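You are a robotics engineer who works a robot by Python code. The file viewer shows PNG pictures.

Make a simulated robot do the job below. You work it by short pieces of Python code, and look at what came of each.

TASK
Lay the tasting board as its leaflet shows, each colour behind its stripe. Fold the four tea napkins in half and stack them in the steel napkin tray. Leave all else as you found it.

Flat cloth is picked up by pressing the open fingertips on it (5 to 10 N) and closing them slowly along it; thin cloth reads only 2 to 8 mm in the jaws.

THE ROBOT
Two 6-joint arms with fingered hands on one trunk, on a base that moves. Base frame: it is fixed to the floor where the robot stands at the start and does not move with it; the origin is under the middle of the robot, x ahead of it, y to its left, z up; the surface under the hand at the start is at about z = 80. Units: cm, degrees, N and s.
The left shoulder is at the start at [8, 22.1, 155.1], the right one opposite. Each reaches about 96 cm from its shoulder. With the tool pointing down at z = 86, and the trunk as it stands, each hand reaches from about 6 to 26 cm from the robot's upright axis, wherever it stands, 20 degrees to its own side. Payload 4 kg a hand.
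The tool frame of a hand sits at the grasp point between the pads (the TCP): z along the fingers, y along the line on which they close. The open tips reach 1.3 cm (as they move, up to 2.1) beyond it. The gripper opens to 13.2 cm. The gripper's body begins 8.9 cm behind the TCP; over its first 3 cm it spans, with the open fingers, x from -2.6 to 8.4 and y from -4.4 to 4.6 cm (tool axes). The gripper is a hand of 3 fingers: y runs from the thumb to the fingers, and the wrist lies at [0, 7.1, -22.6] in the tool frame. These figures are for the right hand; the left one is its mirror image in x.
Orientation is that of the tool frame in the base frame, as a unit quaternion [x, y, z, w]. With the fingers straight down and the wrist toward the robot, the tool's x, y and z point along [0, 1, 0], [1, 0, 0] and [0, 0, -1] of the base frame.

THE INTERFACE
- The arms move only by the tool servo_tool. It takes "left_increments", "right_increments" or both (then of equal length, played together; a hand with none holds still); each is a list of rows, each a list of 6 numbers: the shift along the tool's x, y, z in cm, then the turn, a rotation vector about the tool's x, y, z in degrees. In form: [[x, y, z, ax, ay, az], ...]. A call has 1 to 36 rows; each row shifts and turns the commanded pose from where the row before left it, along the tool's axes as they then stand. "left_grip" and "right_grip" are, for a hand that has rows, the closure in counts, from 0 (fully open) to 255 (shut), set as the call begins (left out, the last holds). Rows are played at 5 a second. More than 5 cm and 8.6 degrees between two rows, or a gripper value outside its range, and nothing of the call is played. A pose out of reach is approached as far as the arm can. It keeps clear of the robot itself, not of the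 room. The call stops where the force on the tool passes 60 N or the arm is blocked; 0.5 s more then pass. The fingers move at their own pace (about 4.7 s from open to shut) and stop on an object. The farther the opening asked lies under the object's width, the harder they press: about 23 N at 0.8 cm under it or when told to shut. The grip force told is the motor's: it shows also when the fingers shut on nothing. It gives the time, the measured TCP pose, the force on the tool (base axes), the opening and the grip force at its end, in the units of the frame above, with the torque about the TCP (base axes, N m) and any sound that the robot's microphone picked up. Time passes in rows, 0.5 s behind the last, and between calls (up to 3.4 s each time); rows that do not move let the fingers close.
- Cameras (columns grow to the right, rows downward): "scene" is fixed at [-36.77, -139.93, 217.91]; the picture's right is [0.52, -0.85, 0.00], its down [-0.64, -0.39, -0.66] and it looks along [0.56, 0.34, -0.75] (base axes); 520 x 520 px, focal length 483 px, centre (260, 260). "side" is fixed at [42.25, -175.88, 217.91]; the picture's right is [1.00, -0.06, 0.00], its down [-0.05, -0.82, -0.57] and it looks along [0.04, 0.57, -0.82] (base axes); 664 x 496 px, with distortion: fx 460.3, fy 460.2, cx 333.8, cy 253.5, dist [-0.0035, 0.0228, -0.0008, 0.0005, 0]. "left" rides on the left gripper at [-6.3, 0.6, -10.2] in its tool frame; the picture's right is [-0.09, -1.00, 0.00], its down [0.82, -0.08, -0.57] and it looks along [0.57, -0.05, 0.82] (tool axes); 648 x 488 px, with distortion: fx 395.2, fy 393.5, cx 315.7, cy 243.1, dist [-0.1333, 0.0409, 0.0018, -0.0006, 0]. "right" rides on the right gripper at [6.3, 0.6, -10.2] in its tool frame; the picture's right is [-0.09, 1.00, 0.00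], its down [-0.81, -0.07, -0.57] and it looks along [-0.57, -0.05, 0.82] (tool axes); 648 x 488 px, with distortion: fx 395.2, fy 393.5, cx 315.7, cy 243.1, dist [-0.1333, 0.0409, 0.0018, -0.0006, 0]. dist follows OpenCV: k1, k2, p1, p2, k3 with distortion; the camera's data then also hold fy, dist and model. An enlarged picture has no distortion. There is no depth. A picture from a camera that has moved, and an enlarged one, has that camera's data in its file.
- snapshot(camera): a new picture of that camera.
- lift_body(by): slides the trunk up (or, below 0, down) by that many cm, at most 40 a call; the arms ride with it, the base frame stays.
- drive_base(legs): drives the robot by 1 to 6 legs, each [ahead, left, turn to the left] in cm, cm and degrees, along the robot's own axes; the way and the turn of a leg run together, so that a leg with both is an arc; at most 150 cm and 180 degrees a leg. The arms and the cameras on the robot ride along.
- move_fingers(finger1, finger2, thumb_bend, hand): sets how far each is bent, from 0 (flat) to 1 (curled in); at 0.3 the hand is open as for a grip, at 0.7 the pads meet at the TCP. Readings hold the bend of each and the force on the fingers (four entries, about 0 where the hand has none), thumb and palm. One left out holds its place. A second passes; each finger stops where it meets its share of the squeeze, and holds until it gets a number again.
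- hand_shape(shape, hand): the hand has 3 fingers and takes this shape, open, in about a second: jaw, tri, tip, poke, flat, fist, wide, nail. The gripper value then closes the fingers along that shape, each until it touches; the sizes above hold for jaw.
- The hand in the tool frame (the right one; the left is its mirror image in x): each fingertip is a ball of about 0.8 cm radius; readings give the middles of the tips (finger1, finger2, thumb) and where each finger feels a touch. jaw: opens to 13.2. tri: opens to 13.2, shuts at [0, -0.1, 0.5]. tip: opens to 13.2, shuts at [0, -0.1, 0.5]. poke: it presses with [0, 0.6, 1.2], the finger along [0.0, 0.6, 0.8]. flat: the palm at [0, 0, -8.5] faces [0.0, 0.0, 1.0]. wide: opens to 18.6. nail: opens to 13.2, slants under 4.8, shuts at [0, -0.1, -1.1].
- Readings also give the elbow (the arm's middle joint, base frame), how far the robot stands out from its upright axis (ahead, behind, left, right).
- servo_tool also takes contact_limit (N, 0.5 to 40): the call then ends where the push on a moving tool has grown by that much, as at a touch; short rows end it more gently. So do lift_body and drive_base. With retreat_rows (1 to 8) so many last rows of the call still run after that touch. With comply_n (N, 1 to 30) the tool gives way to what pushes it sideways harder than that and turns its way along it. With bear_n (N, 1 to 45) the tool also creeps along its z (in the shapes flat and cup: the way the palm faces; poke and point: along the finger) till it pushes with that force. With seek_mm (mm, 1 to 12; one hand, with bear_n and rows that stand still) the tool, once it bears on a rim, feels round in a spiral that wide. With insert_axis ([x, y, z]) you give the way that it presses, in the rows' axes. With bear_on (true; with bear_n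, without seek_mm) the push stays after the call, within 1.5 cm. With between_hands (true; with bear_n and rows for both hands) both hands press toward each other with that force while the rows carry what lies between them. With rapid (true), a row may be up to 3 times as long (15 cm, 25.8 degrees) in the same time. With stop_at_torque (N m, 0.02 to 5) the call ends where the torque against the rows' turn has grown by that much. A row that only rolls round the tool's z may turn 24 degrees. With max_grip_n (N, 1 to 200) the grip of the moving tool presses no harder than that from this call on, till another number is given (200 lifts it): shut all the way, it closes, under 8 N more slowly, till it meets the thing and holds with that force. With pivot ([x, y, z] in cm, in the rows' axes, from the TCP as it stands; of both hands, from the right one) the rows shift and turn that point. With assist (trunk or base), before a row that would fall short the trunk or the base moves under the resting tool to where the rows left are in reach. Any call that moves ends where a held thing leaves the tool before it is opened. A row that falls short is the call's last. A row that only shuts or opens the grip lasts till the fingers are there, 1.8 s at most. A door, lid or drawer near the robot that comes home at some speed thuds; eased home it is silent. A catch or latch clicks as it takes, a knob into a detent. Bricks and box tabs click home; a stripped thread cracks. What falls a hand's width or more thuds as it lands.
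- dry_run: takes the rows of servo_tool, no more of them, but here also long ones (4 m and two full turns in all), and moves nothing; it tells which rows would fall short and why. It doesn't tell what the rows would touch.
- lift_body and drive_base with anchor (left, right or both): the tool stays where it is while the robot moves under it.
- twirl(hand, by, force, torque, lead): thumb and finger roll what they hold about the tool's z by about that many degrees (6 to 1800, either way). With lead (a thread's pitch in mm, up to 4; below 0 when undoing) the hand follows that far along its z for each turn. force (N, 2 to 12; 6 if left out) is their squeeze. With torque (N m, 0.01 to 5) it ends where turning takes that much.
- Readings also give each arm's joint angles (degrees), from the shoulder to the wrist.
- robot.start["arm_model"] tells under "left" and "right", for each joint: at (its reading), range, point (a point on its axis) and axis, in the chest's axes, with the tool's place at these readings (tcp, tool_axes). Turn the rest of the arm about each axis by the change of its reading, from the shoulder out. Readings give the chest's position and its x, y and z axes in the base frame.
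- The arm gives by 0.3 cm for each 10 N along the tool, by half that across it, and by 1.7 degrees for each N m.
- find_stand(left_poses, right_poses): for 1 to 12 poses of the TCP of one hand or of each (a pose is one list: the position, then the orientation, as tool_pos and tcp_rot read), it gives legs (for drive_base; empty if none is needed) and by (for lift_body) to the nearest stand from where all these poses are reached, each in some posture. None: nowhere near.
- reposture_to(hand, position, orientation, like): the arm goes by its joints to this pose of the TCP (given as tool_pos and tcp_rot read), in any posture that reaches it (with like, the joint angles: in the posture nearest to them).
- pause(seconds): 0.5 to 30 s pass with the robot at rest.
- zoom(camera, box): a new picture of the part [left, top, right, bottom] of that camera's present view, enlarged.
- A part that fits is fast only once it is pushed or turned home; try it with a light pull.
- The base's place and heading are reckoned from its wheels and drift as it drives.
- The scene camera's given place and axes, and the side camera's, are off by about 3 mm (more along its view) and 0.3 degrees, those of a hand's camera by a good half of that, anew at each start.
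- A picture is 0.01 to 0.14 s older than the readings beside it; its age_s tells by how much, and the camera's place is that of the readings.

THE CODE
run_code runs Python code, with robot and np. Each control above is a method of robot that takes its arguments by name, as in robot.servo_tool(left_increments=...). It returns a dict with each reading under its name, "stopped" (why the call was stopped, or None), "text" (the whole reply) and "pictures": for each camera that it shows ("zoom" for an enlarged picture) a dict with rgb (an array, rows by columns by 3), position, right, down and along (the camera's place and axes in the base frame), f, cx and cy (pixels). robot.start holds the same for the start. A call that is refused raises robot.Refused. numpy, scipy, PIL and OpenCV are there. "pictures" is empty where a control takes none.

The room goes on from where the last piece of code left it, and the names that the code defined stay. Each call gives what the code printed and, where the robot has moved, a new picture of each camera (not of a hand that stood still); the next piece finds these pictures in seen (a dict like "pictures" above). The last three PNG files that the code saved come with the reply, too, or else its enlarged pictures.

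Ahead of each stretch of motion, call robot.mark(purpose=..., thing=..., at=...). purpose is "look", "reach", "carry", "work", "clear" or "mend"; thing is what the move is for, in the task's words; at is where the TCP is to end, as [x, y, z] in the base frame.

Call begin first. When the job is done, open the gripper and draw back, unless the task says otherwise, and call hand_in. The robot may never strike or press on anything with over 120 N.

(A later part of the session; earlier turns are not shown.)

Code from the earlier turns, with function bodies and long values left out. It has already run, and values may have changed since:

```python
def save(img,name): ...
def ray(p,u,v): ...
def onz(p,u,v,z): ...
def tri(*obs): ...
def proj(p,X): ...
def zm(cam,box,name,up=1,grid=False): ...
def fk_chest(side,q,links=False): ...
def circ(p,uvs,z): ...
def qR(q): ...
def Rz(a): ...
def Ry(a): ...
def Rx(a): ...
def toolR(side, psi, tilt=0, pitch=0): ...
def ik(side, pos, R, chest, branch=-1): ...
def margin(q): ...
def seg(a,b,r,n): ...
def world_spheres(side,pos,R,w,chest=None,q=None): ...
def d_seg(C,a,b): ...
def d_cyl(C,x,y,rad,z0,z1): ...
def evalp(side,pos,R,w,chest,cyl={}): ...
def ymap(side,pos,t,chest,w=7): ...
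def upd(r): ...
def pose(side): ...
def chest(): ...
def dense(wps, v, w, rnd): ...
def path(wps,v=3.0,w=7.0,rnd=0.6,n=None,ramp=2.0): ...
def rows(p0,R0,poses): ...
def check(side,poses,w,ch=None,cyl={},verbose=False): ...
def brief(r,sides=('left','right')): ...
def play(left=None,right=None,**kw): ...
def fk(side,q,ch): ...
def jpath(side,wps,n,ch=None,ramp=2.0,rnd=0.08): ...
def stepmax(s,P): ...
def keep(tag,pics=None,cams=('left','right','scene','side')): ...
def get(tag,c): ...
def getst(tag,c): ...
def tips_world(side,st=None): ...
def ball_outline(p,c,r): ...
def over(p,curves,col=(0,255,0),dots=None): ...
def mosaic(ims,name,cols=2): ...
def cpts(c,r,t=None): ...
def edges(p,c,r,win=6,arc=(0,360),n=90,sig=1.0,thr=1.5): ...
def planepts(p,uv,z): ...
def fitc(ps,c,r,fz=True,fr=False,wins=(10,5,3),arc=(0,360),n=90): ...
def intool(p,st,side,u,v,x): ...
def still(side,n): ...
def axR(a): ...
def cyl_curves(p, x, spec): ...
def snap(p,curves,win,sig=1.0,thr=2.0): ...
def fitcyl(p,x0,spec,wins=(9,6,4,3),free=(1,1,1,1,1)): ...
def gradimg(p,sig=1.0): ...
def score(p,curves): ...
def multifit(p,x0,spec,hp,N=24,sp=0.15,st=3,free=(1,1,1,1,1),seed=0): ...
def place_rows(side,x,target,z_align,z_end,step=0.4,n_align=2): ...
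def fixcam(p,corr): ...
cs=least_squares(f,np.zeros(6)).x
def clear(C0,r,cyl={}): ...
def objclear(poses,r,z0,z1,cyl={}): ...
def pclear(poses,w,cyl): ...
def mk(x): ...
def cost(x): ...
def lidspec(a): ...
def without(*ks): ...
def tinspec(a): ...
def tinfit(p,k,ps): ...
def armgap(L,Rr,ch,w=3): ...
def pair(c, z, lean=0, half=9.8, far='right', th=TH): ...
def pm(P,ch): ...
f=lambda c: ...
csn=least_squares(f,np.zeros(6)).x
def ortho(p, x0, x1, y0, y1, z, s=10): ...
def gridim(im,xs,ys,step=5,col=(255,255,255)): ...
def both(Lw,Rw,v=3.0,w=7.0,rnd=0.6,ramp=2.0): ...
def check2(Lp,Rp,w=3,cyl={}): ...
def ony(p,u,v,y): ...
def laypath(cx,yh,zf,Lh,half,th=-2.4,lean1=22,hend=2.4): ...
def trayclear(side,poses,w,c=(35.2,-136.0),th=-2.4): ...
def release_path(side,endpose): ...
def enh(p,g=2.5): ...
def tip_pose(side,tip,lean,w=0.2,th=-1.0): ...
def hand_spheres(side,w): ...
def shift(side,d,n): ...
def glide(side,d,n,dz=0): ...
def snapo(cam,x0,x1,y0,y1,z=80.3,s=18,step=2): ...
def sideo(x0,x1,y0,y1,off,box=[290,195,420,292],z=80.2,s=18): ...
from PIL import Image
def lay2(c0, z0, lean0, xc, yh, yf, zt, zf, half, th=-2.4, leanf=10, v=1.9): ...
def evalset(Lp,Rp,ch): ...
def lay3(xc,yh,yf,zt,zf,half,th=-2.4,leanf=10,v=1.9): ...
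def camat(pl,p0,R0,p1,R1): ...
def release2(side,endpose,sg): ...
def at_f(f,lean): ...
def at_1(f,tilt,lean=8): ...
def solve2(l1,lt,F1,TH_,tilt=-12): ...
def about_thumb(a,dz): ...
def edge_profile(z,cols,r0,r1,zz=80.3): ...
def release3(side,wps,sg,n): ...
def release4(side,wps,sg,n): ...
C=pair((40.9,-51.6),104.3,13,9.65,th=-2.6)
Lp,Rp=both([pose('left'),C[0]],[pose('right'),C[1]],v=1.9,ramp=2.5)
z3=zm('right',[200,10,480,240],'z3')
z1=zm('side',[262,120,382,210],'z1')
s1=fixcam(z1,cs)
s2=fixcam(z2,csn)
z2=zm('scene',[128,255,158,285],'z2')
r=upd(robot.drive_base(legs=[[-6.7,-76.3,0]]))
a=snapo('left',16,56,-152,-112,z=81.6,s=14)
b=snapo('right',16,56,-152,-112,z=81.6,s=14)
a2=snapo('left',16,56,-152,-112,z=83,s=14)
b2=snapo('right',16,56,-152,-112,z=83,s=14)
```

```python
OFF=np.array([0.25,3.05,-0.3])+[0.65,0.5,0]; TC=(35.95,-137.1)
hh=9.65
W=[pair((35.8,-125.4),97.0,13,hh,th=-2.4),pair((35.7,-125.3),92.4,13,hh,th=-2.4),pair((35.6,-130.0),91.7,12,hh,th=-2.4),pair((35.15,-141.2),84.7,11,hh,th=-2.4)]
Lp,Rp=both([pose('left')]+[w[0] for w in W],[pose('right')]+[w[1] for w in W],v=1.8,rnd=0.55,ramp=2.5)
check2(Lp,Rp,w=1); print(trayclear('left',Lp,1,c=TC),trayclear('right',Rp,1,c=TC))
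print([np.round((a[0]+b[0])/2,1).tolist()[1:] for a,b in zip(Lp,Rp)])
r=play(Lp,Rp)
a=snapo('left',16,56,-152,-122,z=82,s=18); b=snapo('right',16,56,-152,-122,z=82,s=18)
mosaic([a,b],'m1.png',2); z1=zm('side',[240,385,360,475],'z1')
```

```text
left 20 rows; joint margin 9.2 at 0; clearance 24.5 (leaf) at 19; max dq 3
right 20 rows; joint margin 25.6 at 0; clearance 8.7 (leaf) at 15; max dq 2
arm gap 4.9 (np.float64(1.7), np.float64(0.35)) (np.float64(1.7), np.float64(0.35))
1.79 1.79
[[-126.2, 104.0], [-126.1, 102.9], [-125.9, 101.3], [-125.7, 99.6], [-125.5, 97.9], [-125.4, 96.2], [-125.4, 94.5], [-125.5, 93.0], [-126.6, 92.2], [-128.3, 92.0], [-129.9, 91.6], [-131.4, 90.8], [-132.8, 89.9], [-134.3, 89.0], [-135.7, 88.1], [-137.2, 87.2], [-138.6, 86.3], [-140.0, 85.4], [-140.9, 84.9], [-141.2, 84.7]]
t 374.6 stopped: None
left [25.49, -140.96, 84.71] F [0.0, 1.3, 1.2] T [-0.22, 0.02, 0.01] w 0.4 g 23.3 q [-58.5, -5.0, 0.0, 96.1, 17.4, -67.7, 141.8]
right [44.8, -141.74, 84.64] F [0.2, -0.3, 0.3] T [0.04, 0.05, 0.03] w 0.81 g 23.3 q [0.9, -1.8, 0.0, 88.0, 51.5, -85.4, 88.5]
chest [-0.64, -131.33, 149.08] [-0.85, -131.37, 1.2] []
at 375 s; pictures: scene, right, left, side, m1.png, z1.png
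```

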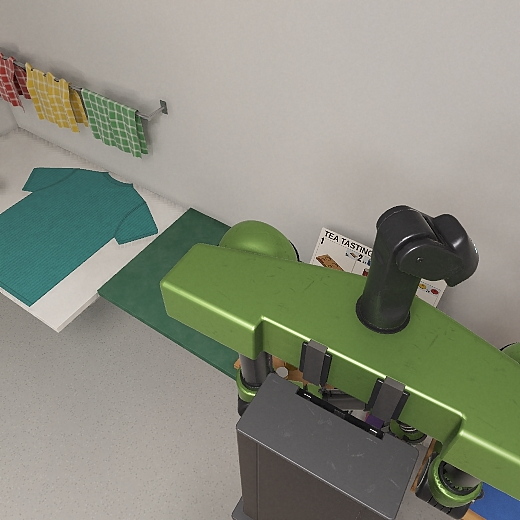

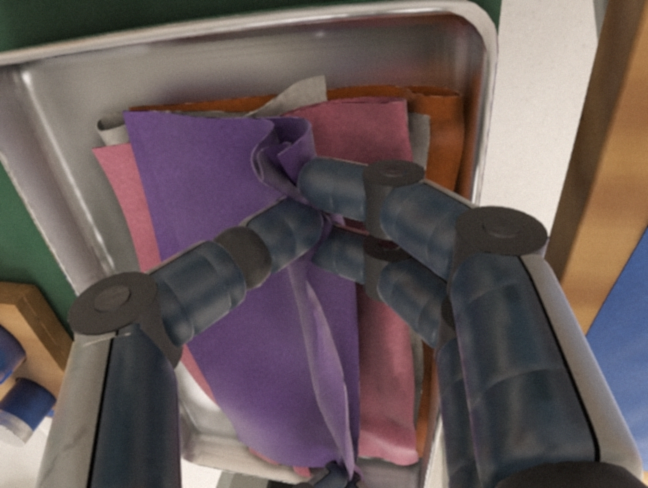

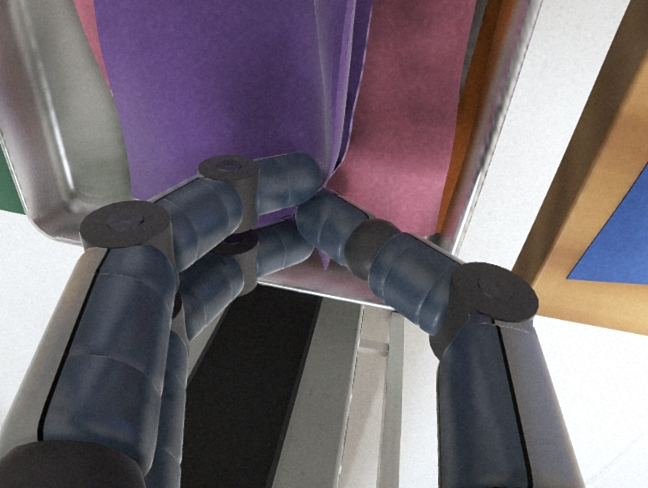

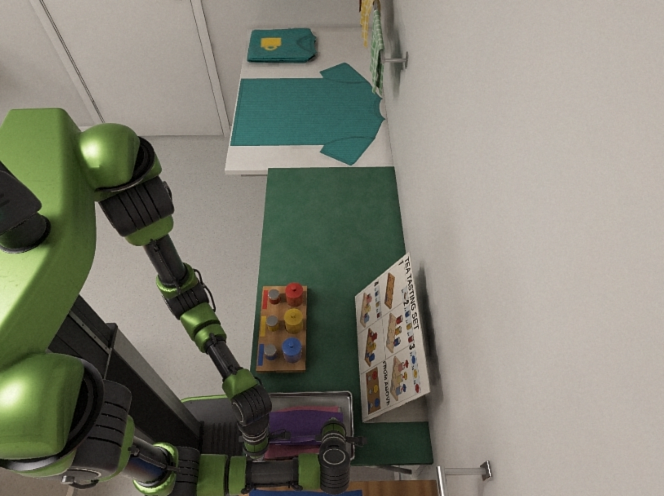

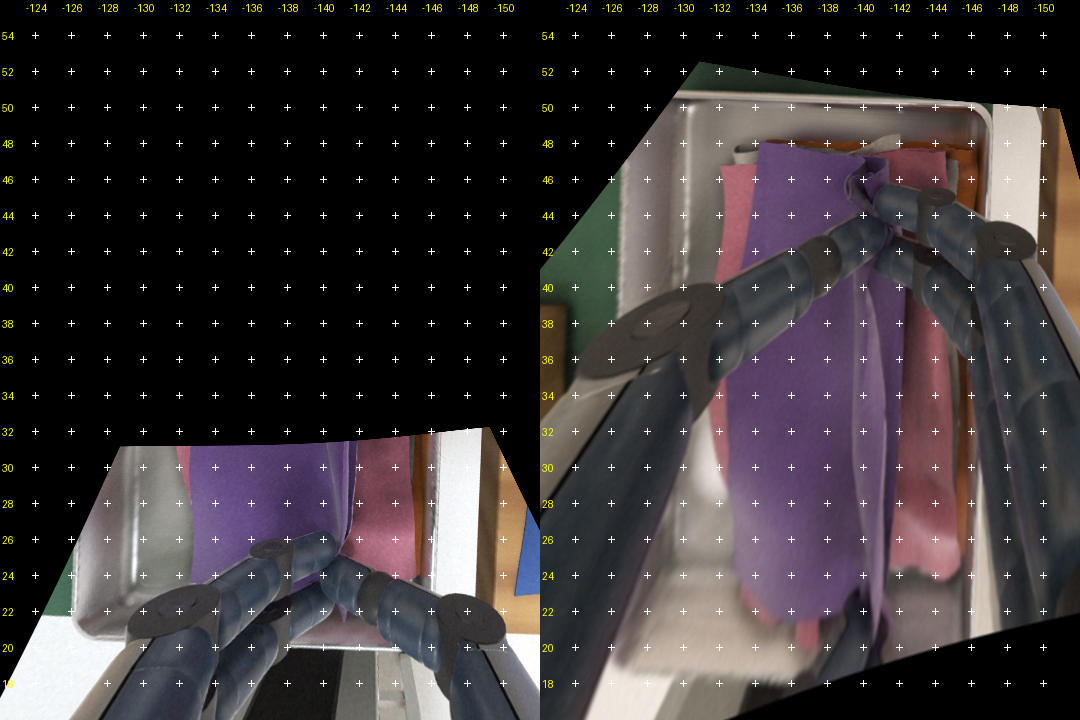

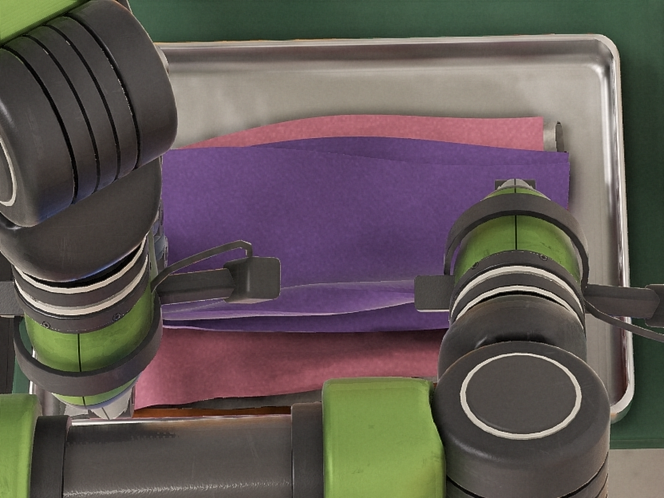

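```python
z3=zm('right',[190,380,440,488],'z3'); z4=zm('left',[300,60,560,320],'z4'); z2=zm('scene',[345,395,425,475],'z2')
```

```text
at 375 s; pictures: z3.png, z4.png, z2.png
```

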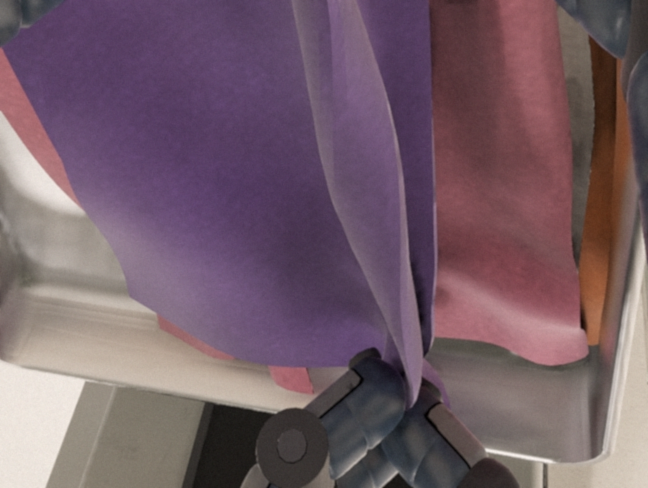

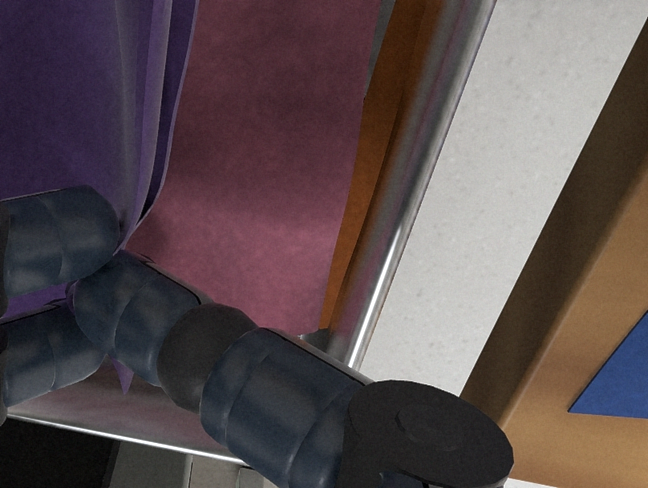

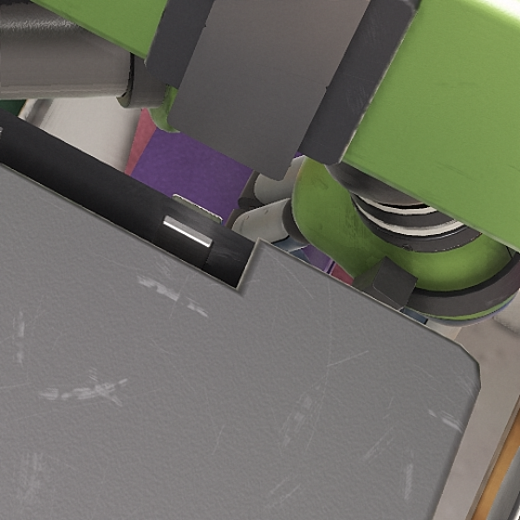

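```python
z3=zm('right',[235,430,335,488],'z3'); z4=zm('left',[180,180,360,315],'z4'); z5=zm('right',[345,425,440,488],'z5')
```

```text
at 375 s; pictures: z3.png, z4.png, z5.png
```

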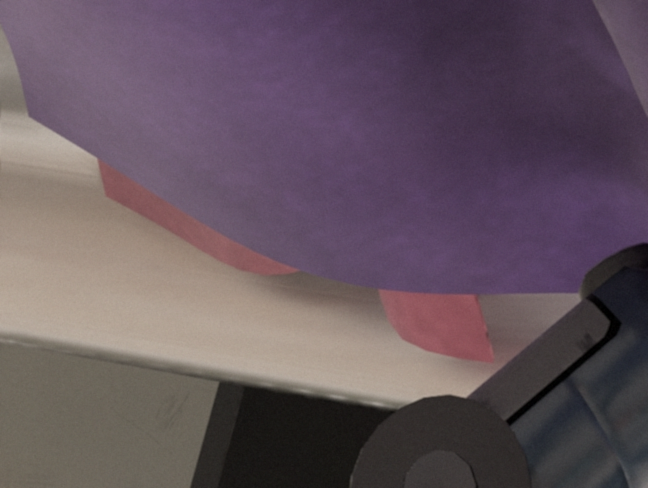

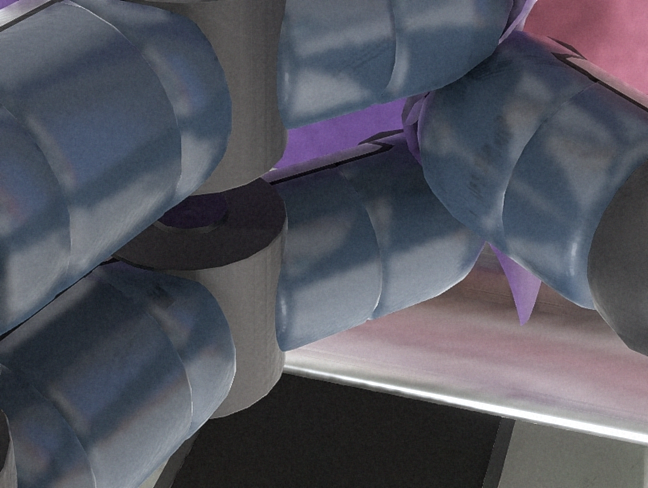

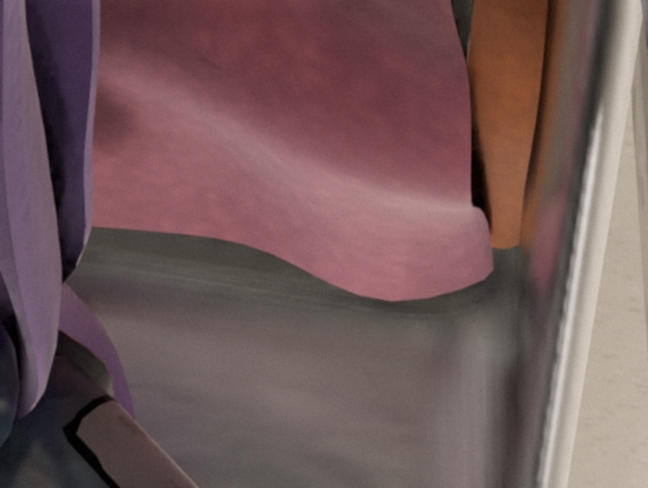

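```python
W=[pair((35.3,-138.6),87.3,11,hh,th=-2.4),pair((35.45,-133.0),92.6,11,hh,th=-2.4),pair((35.5,-131.6),95.8,11,hh,th=-2.4)]
Lp,Rp=both([pose('left')]+[w[0] for w in W],[pose('right')]+[w[1] for w in W],v=1.6,rnd=0.6,ramp=2.5)
check2(Lp,Rp,w=1)
robot.mark(purpose='mend',thing='purple tea napkin (it dragged the pink corner)',at=[float(x) for x in np.round(W[-1][0][0],1)])
r=play(Lp,Rp)
z4=zm('left',[330,0,648,240],'z4'); z1=zm('side',[240,385,360,475],'z1'); z3=zm('right',[350,250,560,410],'z3')
```

```text
left 12 rows; joint margin 23.3 at 11; clearance 24.6 (leaf) at 0; max dq 3
right 12 rows; joint margin 28.9 at 11; clearance 9.1 (leaf) at 2; max dq 3
arm gap 5.0 (np.float64(1.56), np.float64(0.11)) (np.float64(1.56), np.float64(0.17))
t 377.4 stopped: None
left [25.8, -131.08, 95.74] F [0.3, 0.7, 0.5] T [-0.11, 0.02, 0.0] w 0.4 g 23.4 q [-46.5, -15.6, 0.0, 124.3, 20.9, -87.9, 136.2]
right [45.17, -131.94, 95.77] F [-0.1, -0.8, -0.5] T [0.15, 0.01, -0.02] w 0.81 g 22.9 q [-14.0, 0.8, 0.0, 103.8, 48.0, -86.2, 112.6]
chest [-0.65, -131.25, 149.08] [-0.85, -131.37, 1.2] []
at 378 s; pictures: scene, right, left, side, z4.png, z1.png, z3.png
```

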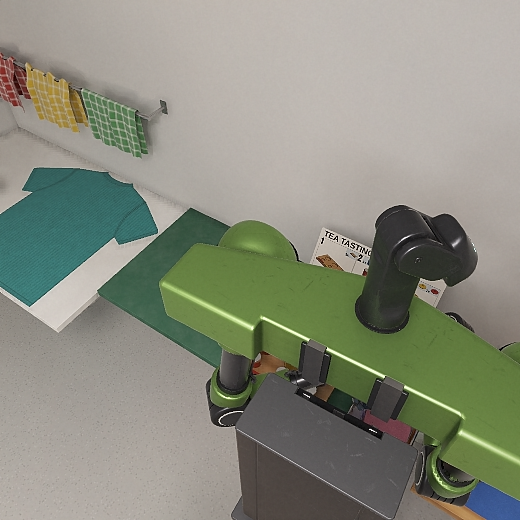

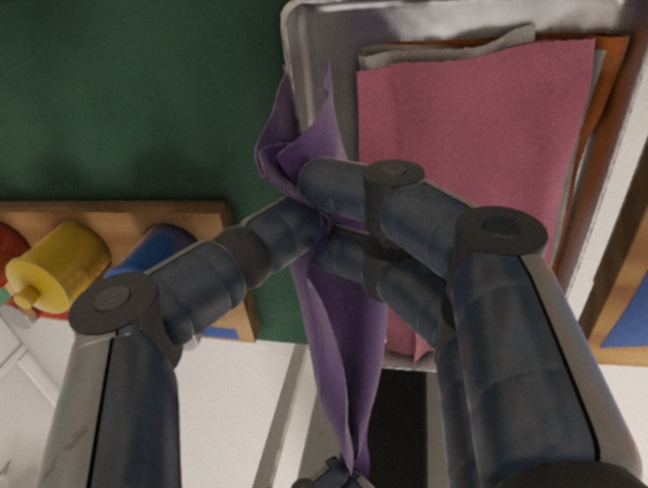

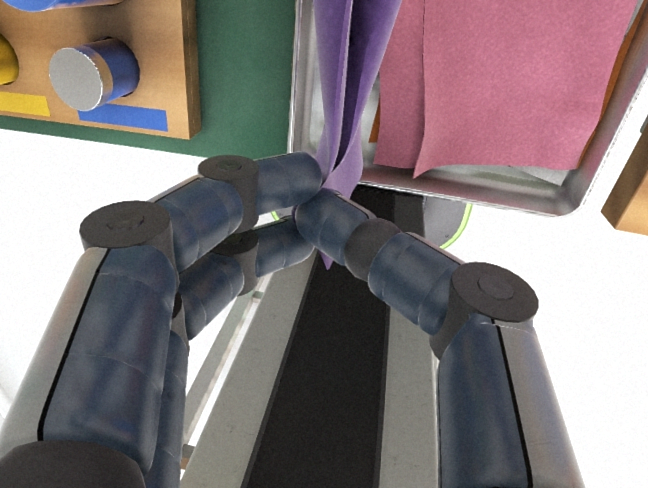

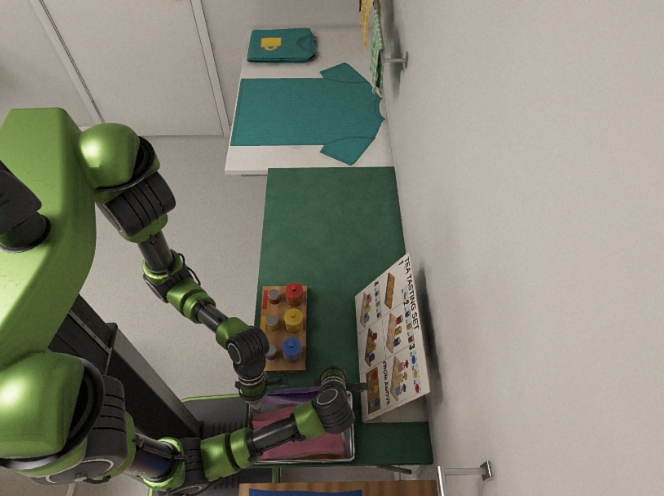

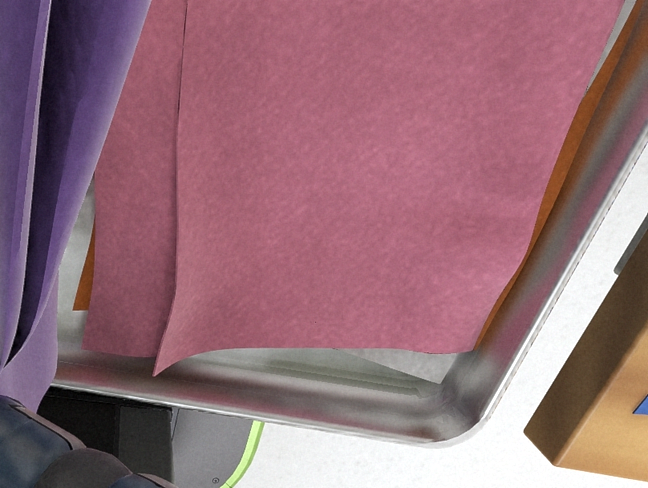

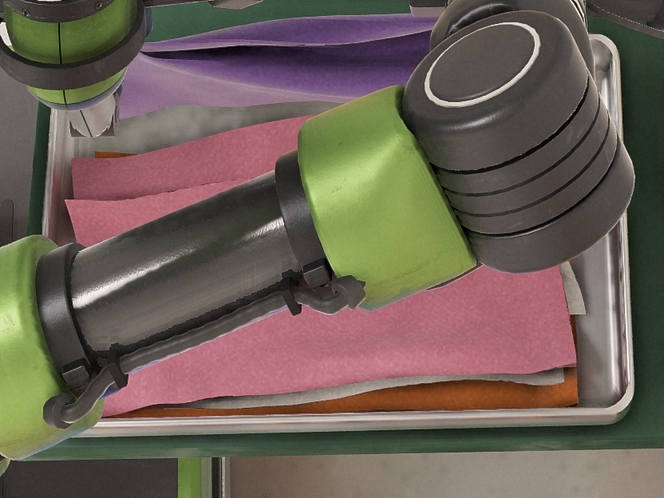

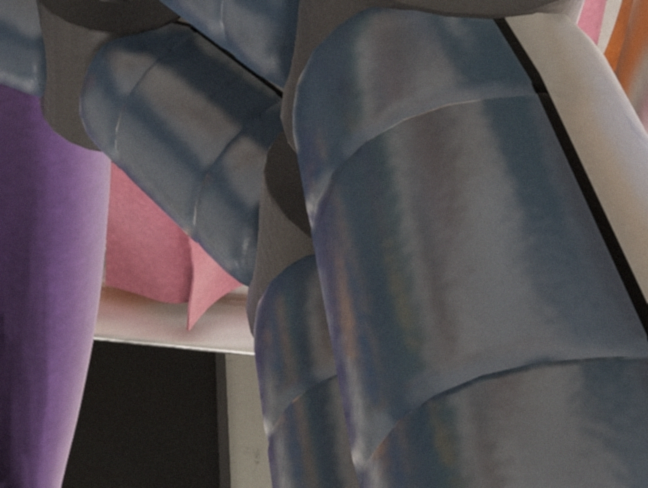

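```python
s1=fixcam(z1,cs); s1['position']=s1['position']+[0.8,0.5,0]
print('pink top near',tri((s1,65,199),(z4,154,377),(z3,189,331)))
print('pink bottom near',tri((s1,72,159),(z4,83,351)))
print('orange corner',tri((s1,95,152),(z4,73,310)))
pr=seen['right']; pl=seen['left']
print('purple far -y corner',[np.round(onz(pr,329,63,z),1) for z in (85,85.7,86.5)],'far +y',[np.round(onz(pr,286,66,z),1) for z in (86.5,87.1,88)])
print('purple -y hem from the side',[np.round(onz(s1,*uv,z),1) for uv,z in (((120,120),85.1),((220,105),84.6),((300,100),84.5))])
```

```text
pink top near (array([  22.15, -135.12,   83.38]), [0.07, 0.11, 0.11])
pink bottom near (array([  22.2 , -132.63,   82.08]), [0.1, 0.1])
orange corner (array([  23.24, -132.04,   80.98]), [0.08, 0.08])
purple far -y corner [array([  47.8, -130.9,   85. ]), array([  47.9, -131. ,   85.7]), array([  48.1, -131.1,   86.5])] far +y [array([  48.2, -129. ,   86.5]), array([  48.3, -129.2,   87.1]), array([  48.4, -129.5,   88. ])]
purple -y hem from the side [array([  25.1, -131.8,   85.1]), array([  30.2, -131.2,   84.6]), array([  34.4, -131.1,   84.5])]
at 378 s; pictures: none, as the robot has not moved
```

```python
W=[pair((36.2,-131.7),93.7,12,hh,th=-2.4),pair((36.25,-134.0),92.0,12,hh,th=-2.4),pair((35.95,-141.3),84.8,11,hh,th=-2.4)]
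Lp,Rp=both([pose('left')]+[w[0] for w in W],[pose('right')]+[w[1] for w in W],v=1.5,rnd=0.5,ramp=2)
check2(Lp,Rp,w=1); print(trayclear('left',Lp,1,c=TC),trayclear('right',Rp,1,c=TC))
print([np.round((a[0]+b[0])/2,1).tolist()[1:] for a,b in zip(Lp,Rp)])
robot.mark(purpose='carry',thing='purple tea napkin',at=[float(x) for x in np.round(W[-1][0][0],1)])
r=play(Lp,Rp)
snapo('right',16,56,-152,-122,z=82,s=18).save('m1.png'); z1=zm('side',[240,385,360,475],'z1'); z3=zm('right',[190,380,440,488],'z3')
```

```text
left 13 rows; joint margin 24.0 at 0; clearance 23.9 (leaf) at 12; max dq 3
right 13 rows; joint margin 29.1 at 0; clearance 8.6 (leaf) at 9; max dq 2
arm gap 4.9 (np.float64(1.39), np.float64(0.55)) (np.float64(1.39), np.float64(0.47))
1.82 1.82
[[-131.5, 95.4], [-131.7, 94.5], [-132.2, 93.4], [-133.3, 92.5], [-134.4, 91.6], [-135.4, 90.7], [-136.3, 89.7], [-137.3, 88.7], [-138.3, 87.7], [-139.3, 86.8], [-140.3, 85.8], [-141.1, 85.0], [-141.3, 84.8]]
t 380.8 stopped: None
left [26.32, -140.94, 84.81] F [0.3, 0.4, 1.1] T [-0.06, 0.05, 0.01] w 0.4 g 22.9 q [-57.5, -4.5, 0.0, 95.8, 17.6, -67.9, 140.7]
right [45.64, -141.77, 84.87] F [-0.1, -0.4, 0.6] T [0.03, 0.0, 0.02] w 0.81 g 22.4 q [0.6, -0.5, 0.0, 87.2, 50.9, -85.4, 89.0]
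chest [-0.64, -131.32, 149.08] [-0.85, -131.37, 1.2] []
at 381 s; pictures: scene, right, left, side, m1.png, z1.png, z3.png
```

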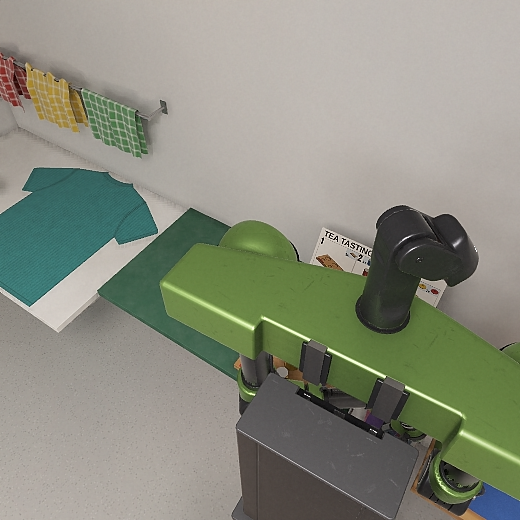

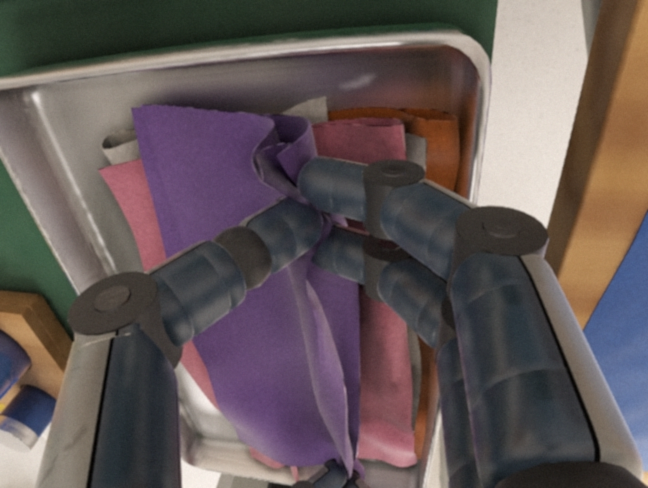

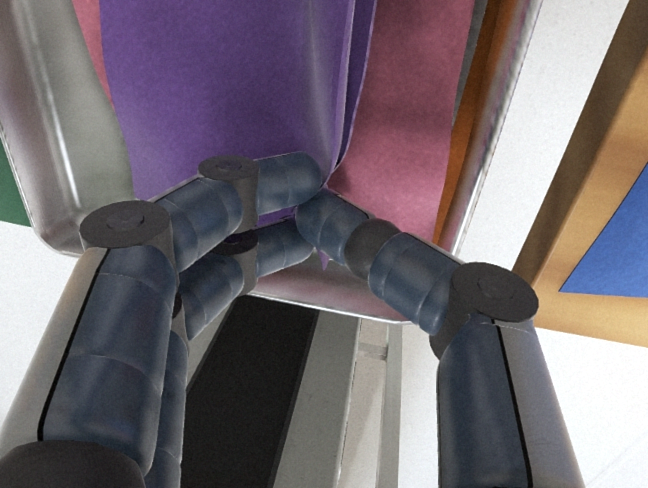

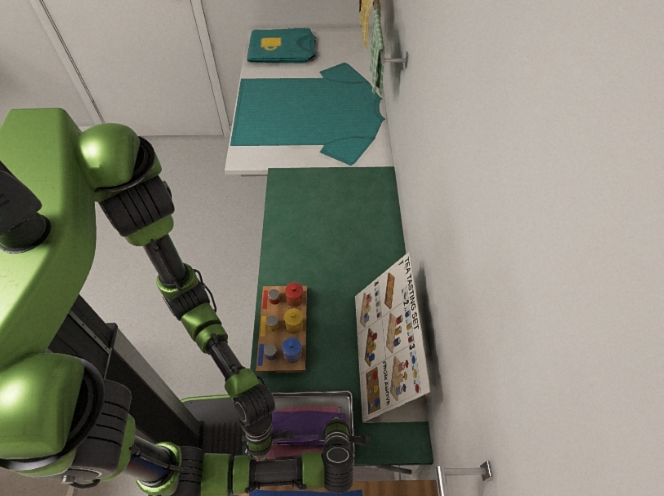

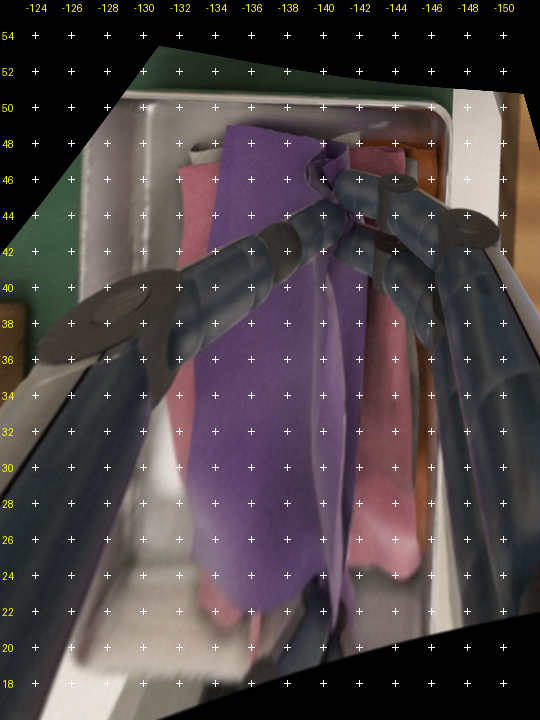

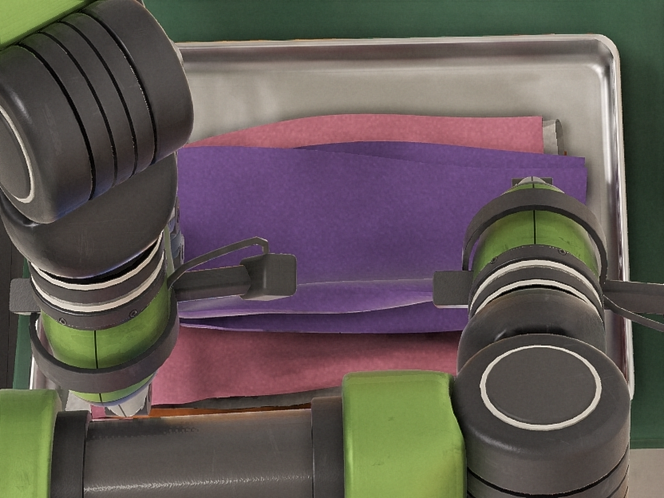

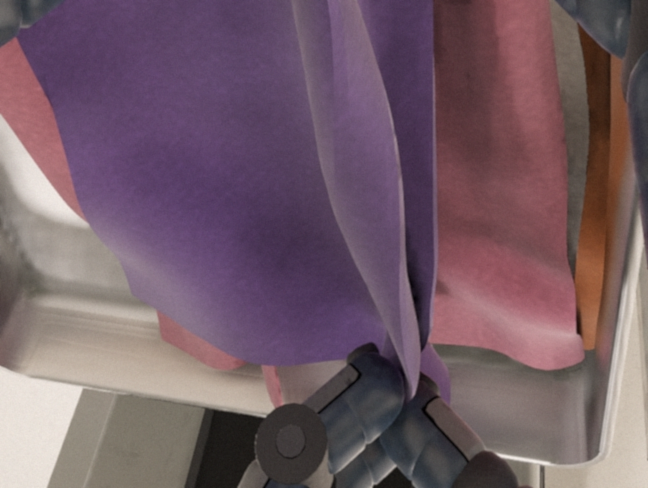

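```python
pL,RL=pose('left'); pR,RR=pose('right')
print([np.round(onz(z3,275,405,z),1) for z in (83,83.5,84,84.5)], np.round(onz(z3,161,335,82.1),1))
r=play([(pL+d,RL) for d in ([0.03,0.3,0.0],[0.07,0.8,-0.15],[0.1,1.25,-0.35],[0.1,1.4,-0.45])],[(pR+d,RR) for d in ([0,0.1,0.0],[0,0.25,-0.1],[0,0.4,-0.25],[0,0.45,-0.3])])
z3=zm('right',[190,380,440,488],'z3'); z1=zm('side',[240,385,360,475],'z1')
```

```text
[array([  21.8, -136.6,   83. ]), array([  23. , -137. ,   83.5]), array([  24.3, -137.3,   84. ]), array([  25.6, -137.6,   84.5])] [  23.1 -133.1   82.1]
t 382.1 stopped: None
left [26.45, -139.58, 84.4] F [-0.3, 0.1, 0.9] T [-0.03, -0.05, 0.0] w 0.4 g 23.0 q [-56.0, -6.1, 0.0, 96.6, 18.3, -67.6, 138.9]
right [45.6, -141.29, 84.55] F [0.2, -0.7, 0.3] T [0.1, 0.0, 0.04] w 0.81 g 22.9 q [-0.2, -0.5, 0.0, 86.7, 50.9, -84.5, 89.1]
chest [-0.65, -131.31, 149.08] [-0.85, -131.37, 1.2] []
at 382 s; pictures: scene, right, left, side, z3.png, z1.png
```

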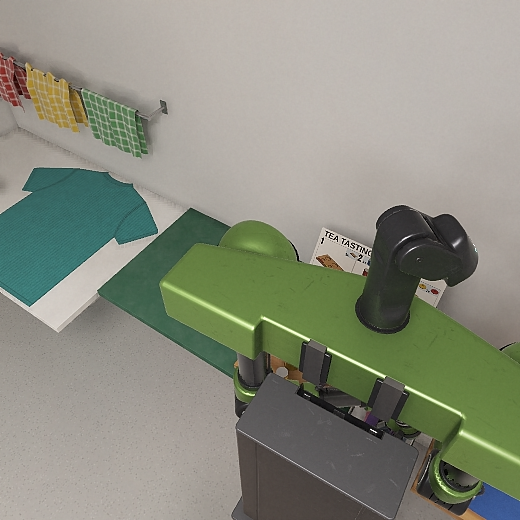

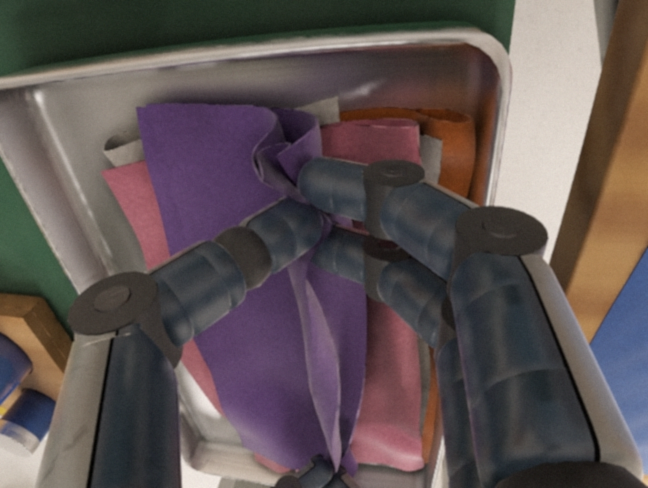

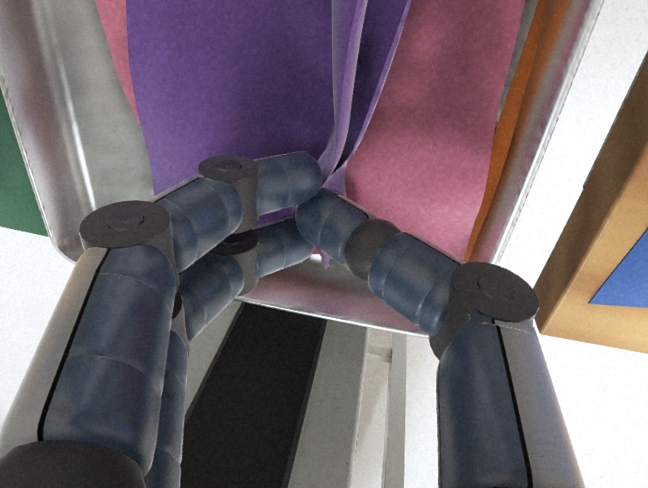

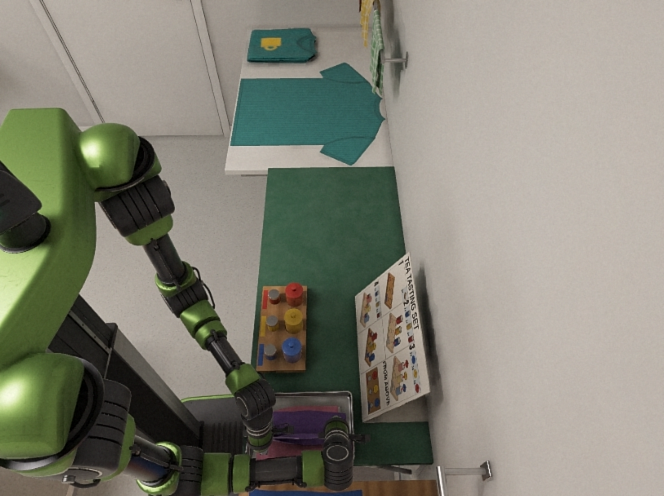

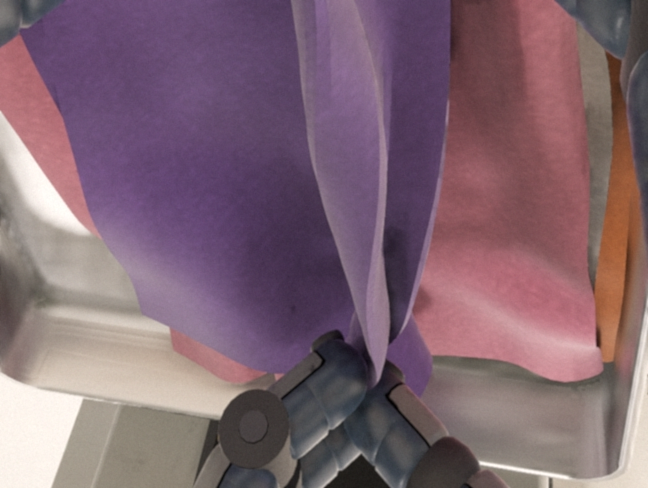

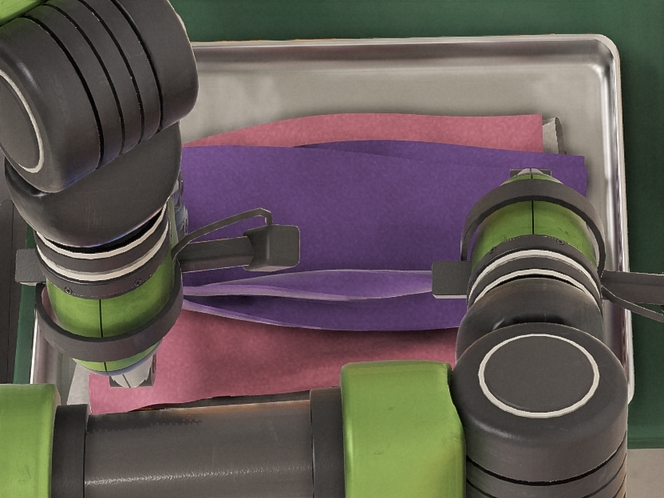

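```python
def release5(side):
    p0,R0=pose(side); R1=toolR('left',87.6,0,-3) if side=='left' else toolR('right',-92.4,0,3)
    A=path([(p0,R0),(p0+[0,0,0.3],R1)],v=0.1,w=3,n=5,ramp=1)
    return A+path([A[-1],(p0+[0,0,6.5],R1)],v=1.6,ramp=2)
Lp=release5('left'); Rp=release5('right')
check2(Lp,Rp,w=4); print(trayclear('left',Lp,4,c=TC),trayclear('right',Rp,4,c=TC))
robot.mark(purpose='clear',thing='purple tea napkin',at=[float(x) for x in np.round(Lp[-1][0],1)])
r=play(Lp,Rp,left_grip=178,right_grip=178)
a=snapo('left',16,56,-152,-122,z=82,s=18); b=snapo('right',16,56,-152,-122,z=82,s=18)
mosaic([a,b],'m1.png',2); z1=zm('side',[240,385,360,475],'z1')
```

```text
left 11 rows; joint margin 34.3 at 0; clearance 23.2 (leaf) at 4; max dq 3
right 11 rows; joint margin 23.8 at 10; clearance 8.0 (leaf) at 4; max dq 3
arm gap 5.6 (np.float64(1.55), np.float64(2.01)) (np.float64(1.55), np.float64(1.92))
1.65 1.27
t 384.8 stopped: None
left [26.46, -139.56, 90.86] F [0.0, 0.7, -0.1] T [-0.12, -0.01, 0.01] w 4.09 g 0.0 q [-52.1, -10.0, 0.0, 110.2, 24.8, -72.1, 136.9]
right [45.62, -141.28, 91.1] F [0.3, -0.4, -0.5] T [0.09, 0.03, 0.01] w 4.0 g 0.1 q [-4.4, -0.7, 0.0, 100.0, 42.8, -91.3, 102.0]
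chest [-0.64, -131.29, 149.08] [-0.85, -131.37, 1.2] []
at 385 s; pictures: scene, right, left, side, m1.png, z1.png
```

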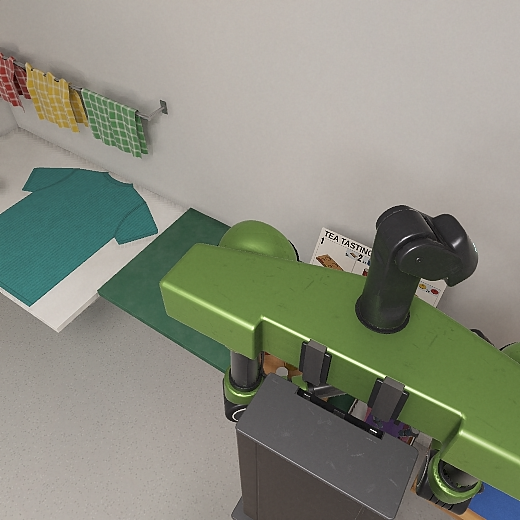

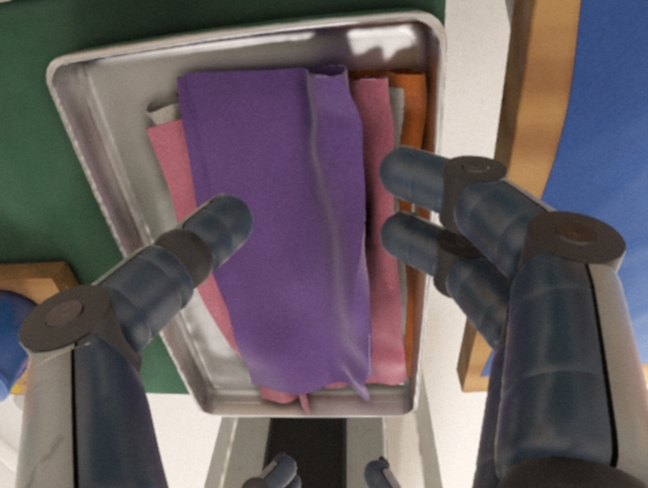

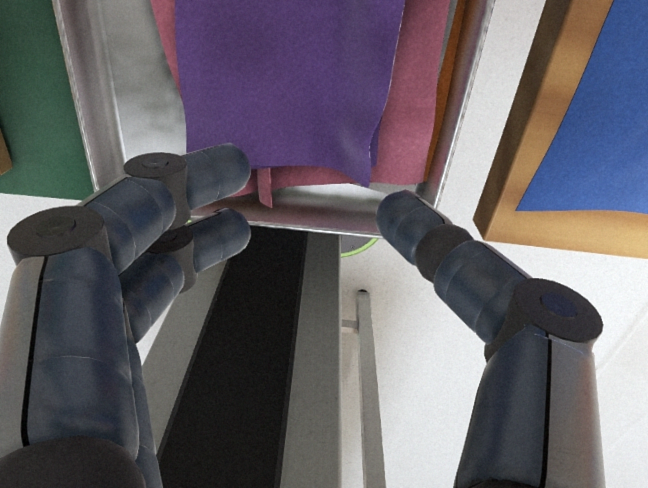

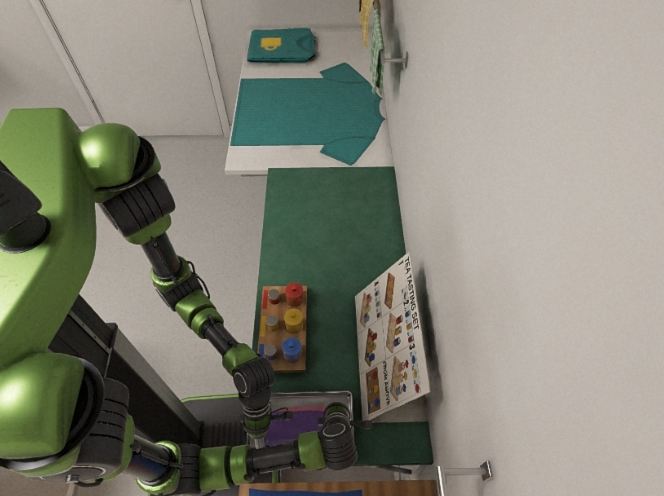

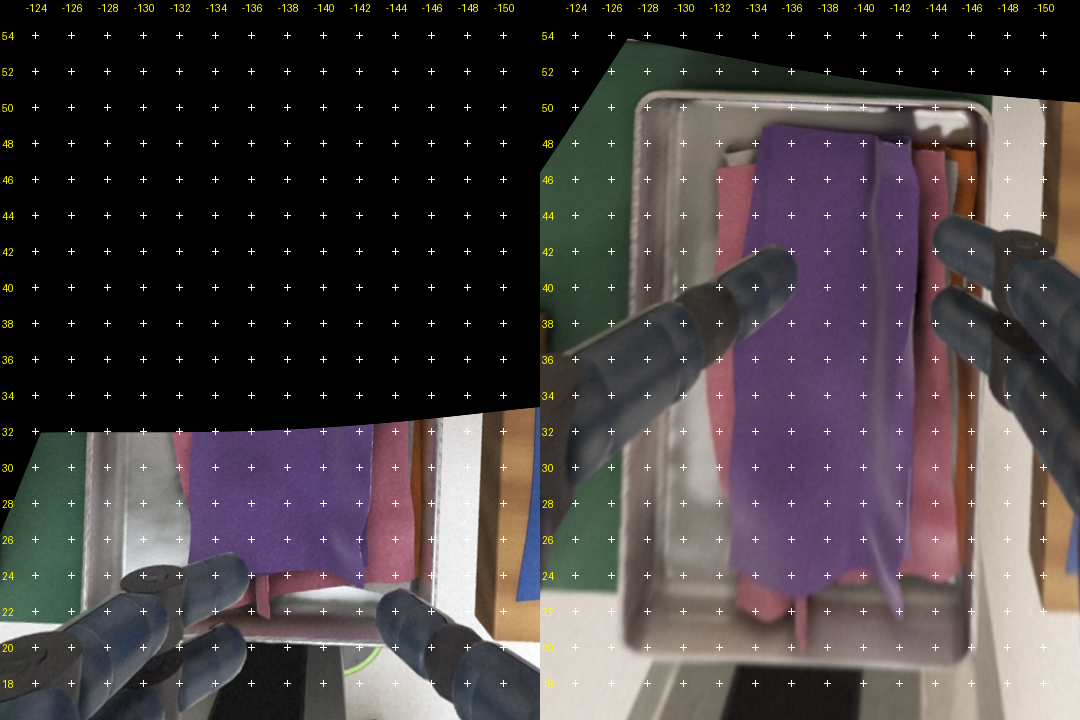

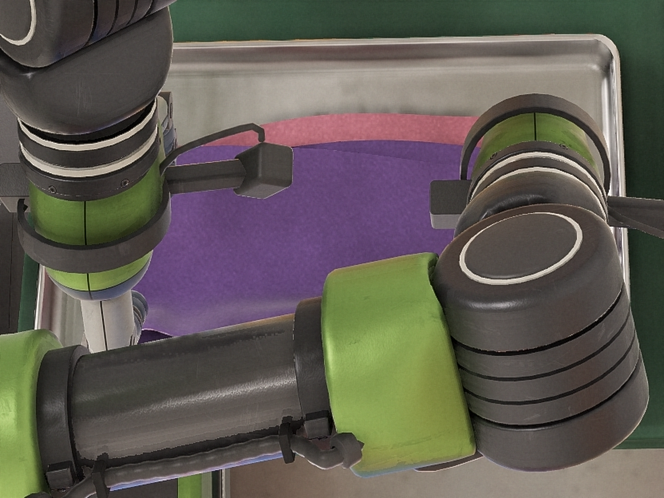

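```python
z3=zm('right',[255,35,415,155],'z3'); z4=zm('left',[200,100,420,265],'z4'); z5=zm('right',[235,300,415,435],'z5')
```

```text
at 385 s; pictures: z3.png, z4.png, z5.png
```

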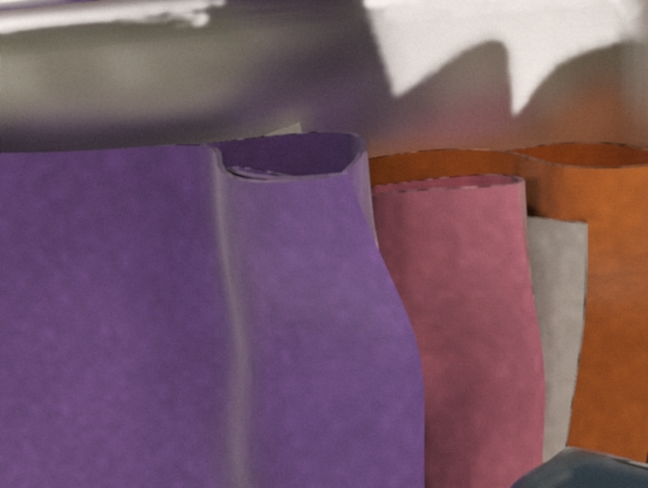

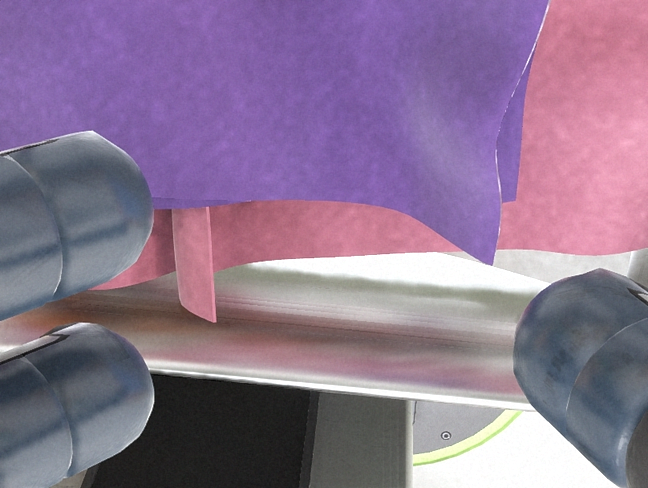

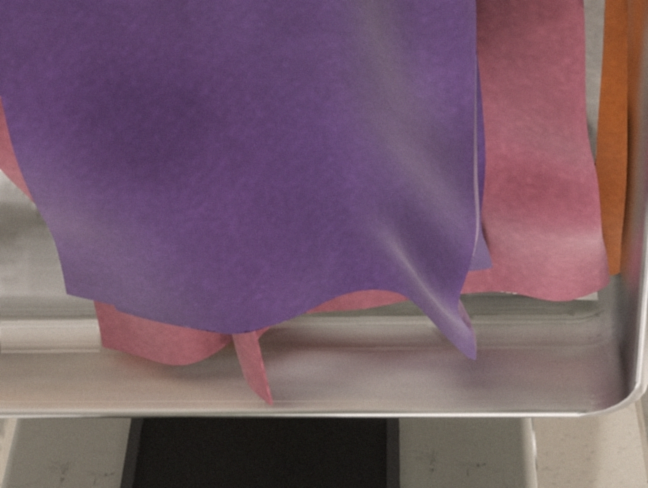

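```python
def boost(z,name,g=2.2):
    a=z['rgb'].astype(np.float32); m=a.mean(); Image.fromarray(np.clip((a-m)*g+128,0,255).astype(np.uint8)).save(name)
za=robot.zoom(camera='right',box=[285,50,375,115])['pictures']['zoom']; boost(za,'za.png')
zb=robot.zoom(camera='right',box=[240,50,440,410])['pictures']['zoom']; boost(zb,'zb.png')
zc_=robot.zoom(camera='left',box=[260,0,460,200])['pictures']['zoom']; boost(zc_,'zc.png')
print('near fin tip',tri((z4,493,265),(z5,475,359))); print('near bottom ridge end',tri((z4,517,202),(z5,491,267)))
print('pink corner',tri((z4,216,322),(z5,272,404))); print('pink curl',tri((z4,183,305),(z5,250,385)))
```

```text
near fin tip (array([  24.07, -142.07,   83.66]), [0.05, 0.05])
near bottom ridge end (array([  24.3 , -142.6 ,   81.44]), [0.03, 0.03])
pink corner (array([  22.66, -137.29,   83.8 ]), [0.03, 0.03])
pink curl (array([  22.69, -136.67,   83.32]), [0.08, 0.08])
at 385 s; pictures: za.png, zb.png, zc.png
```

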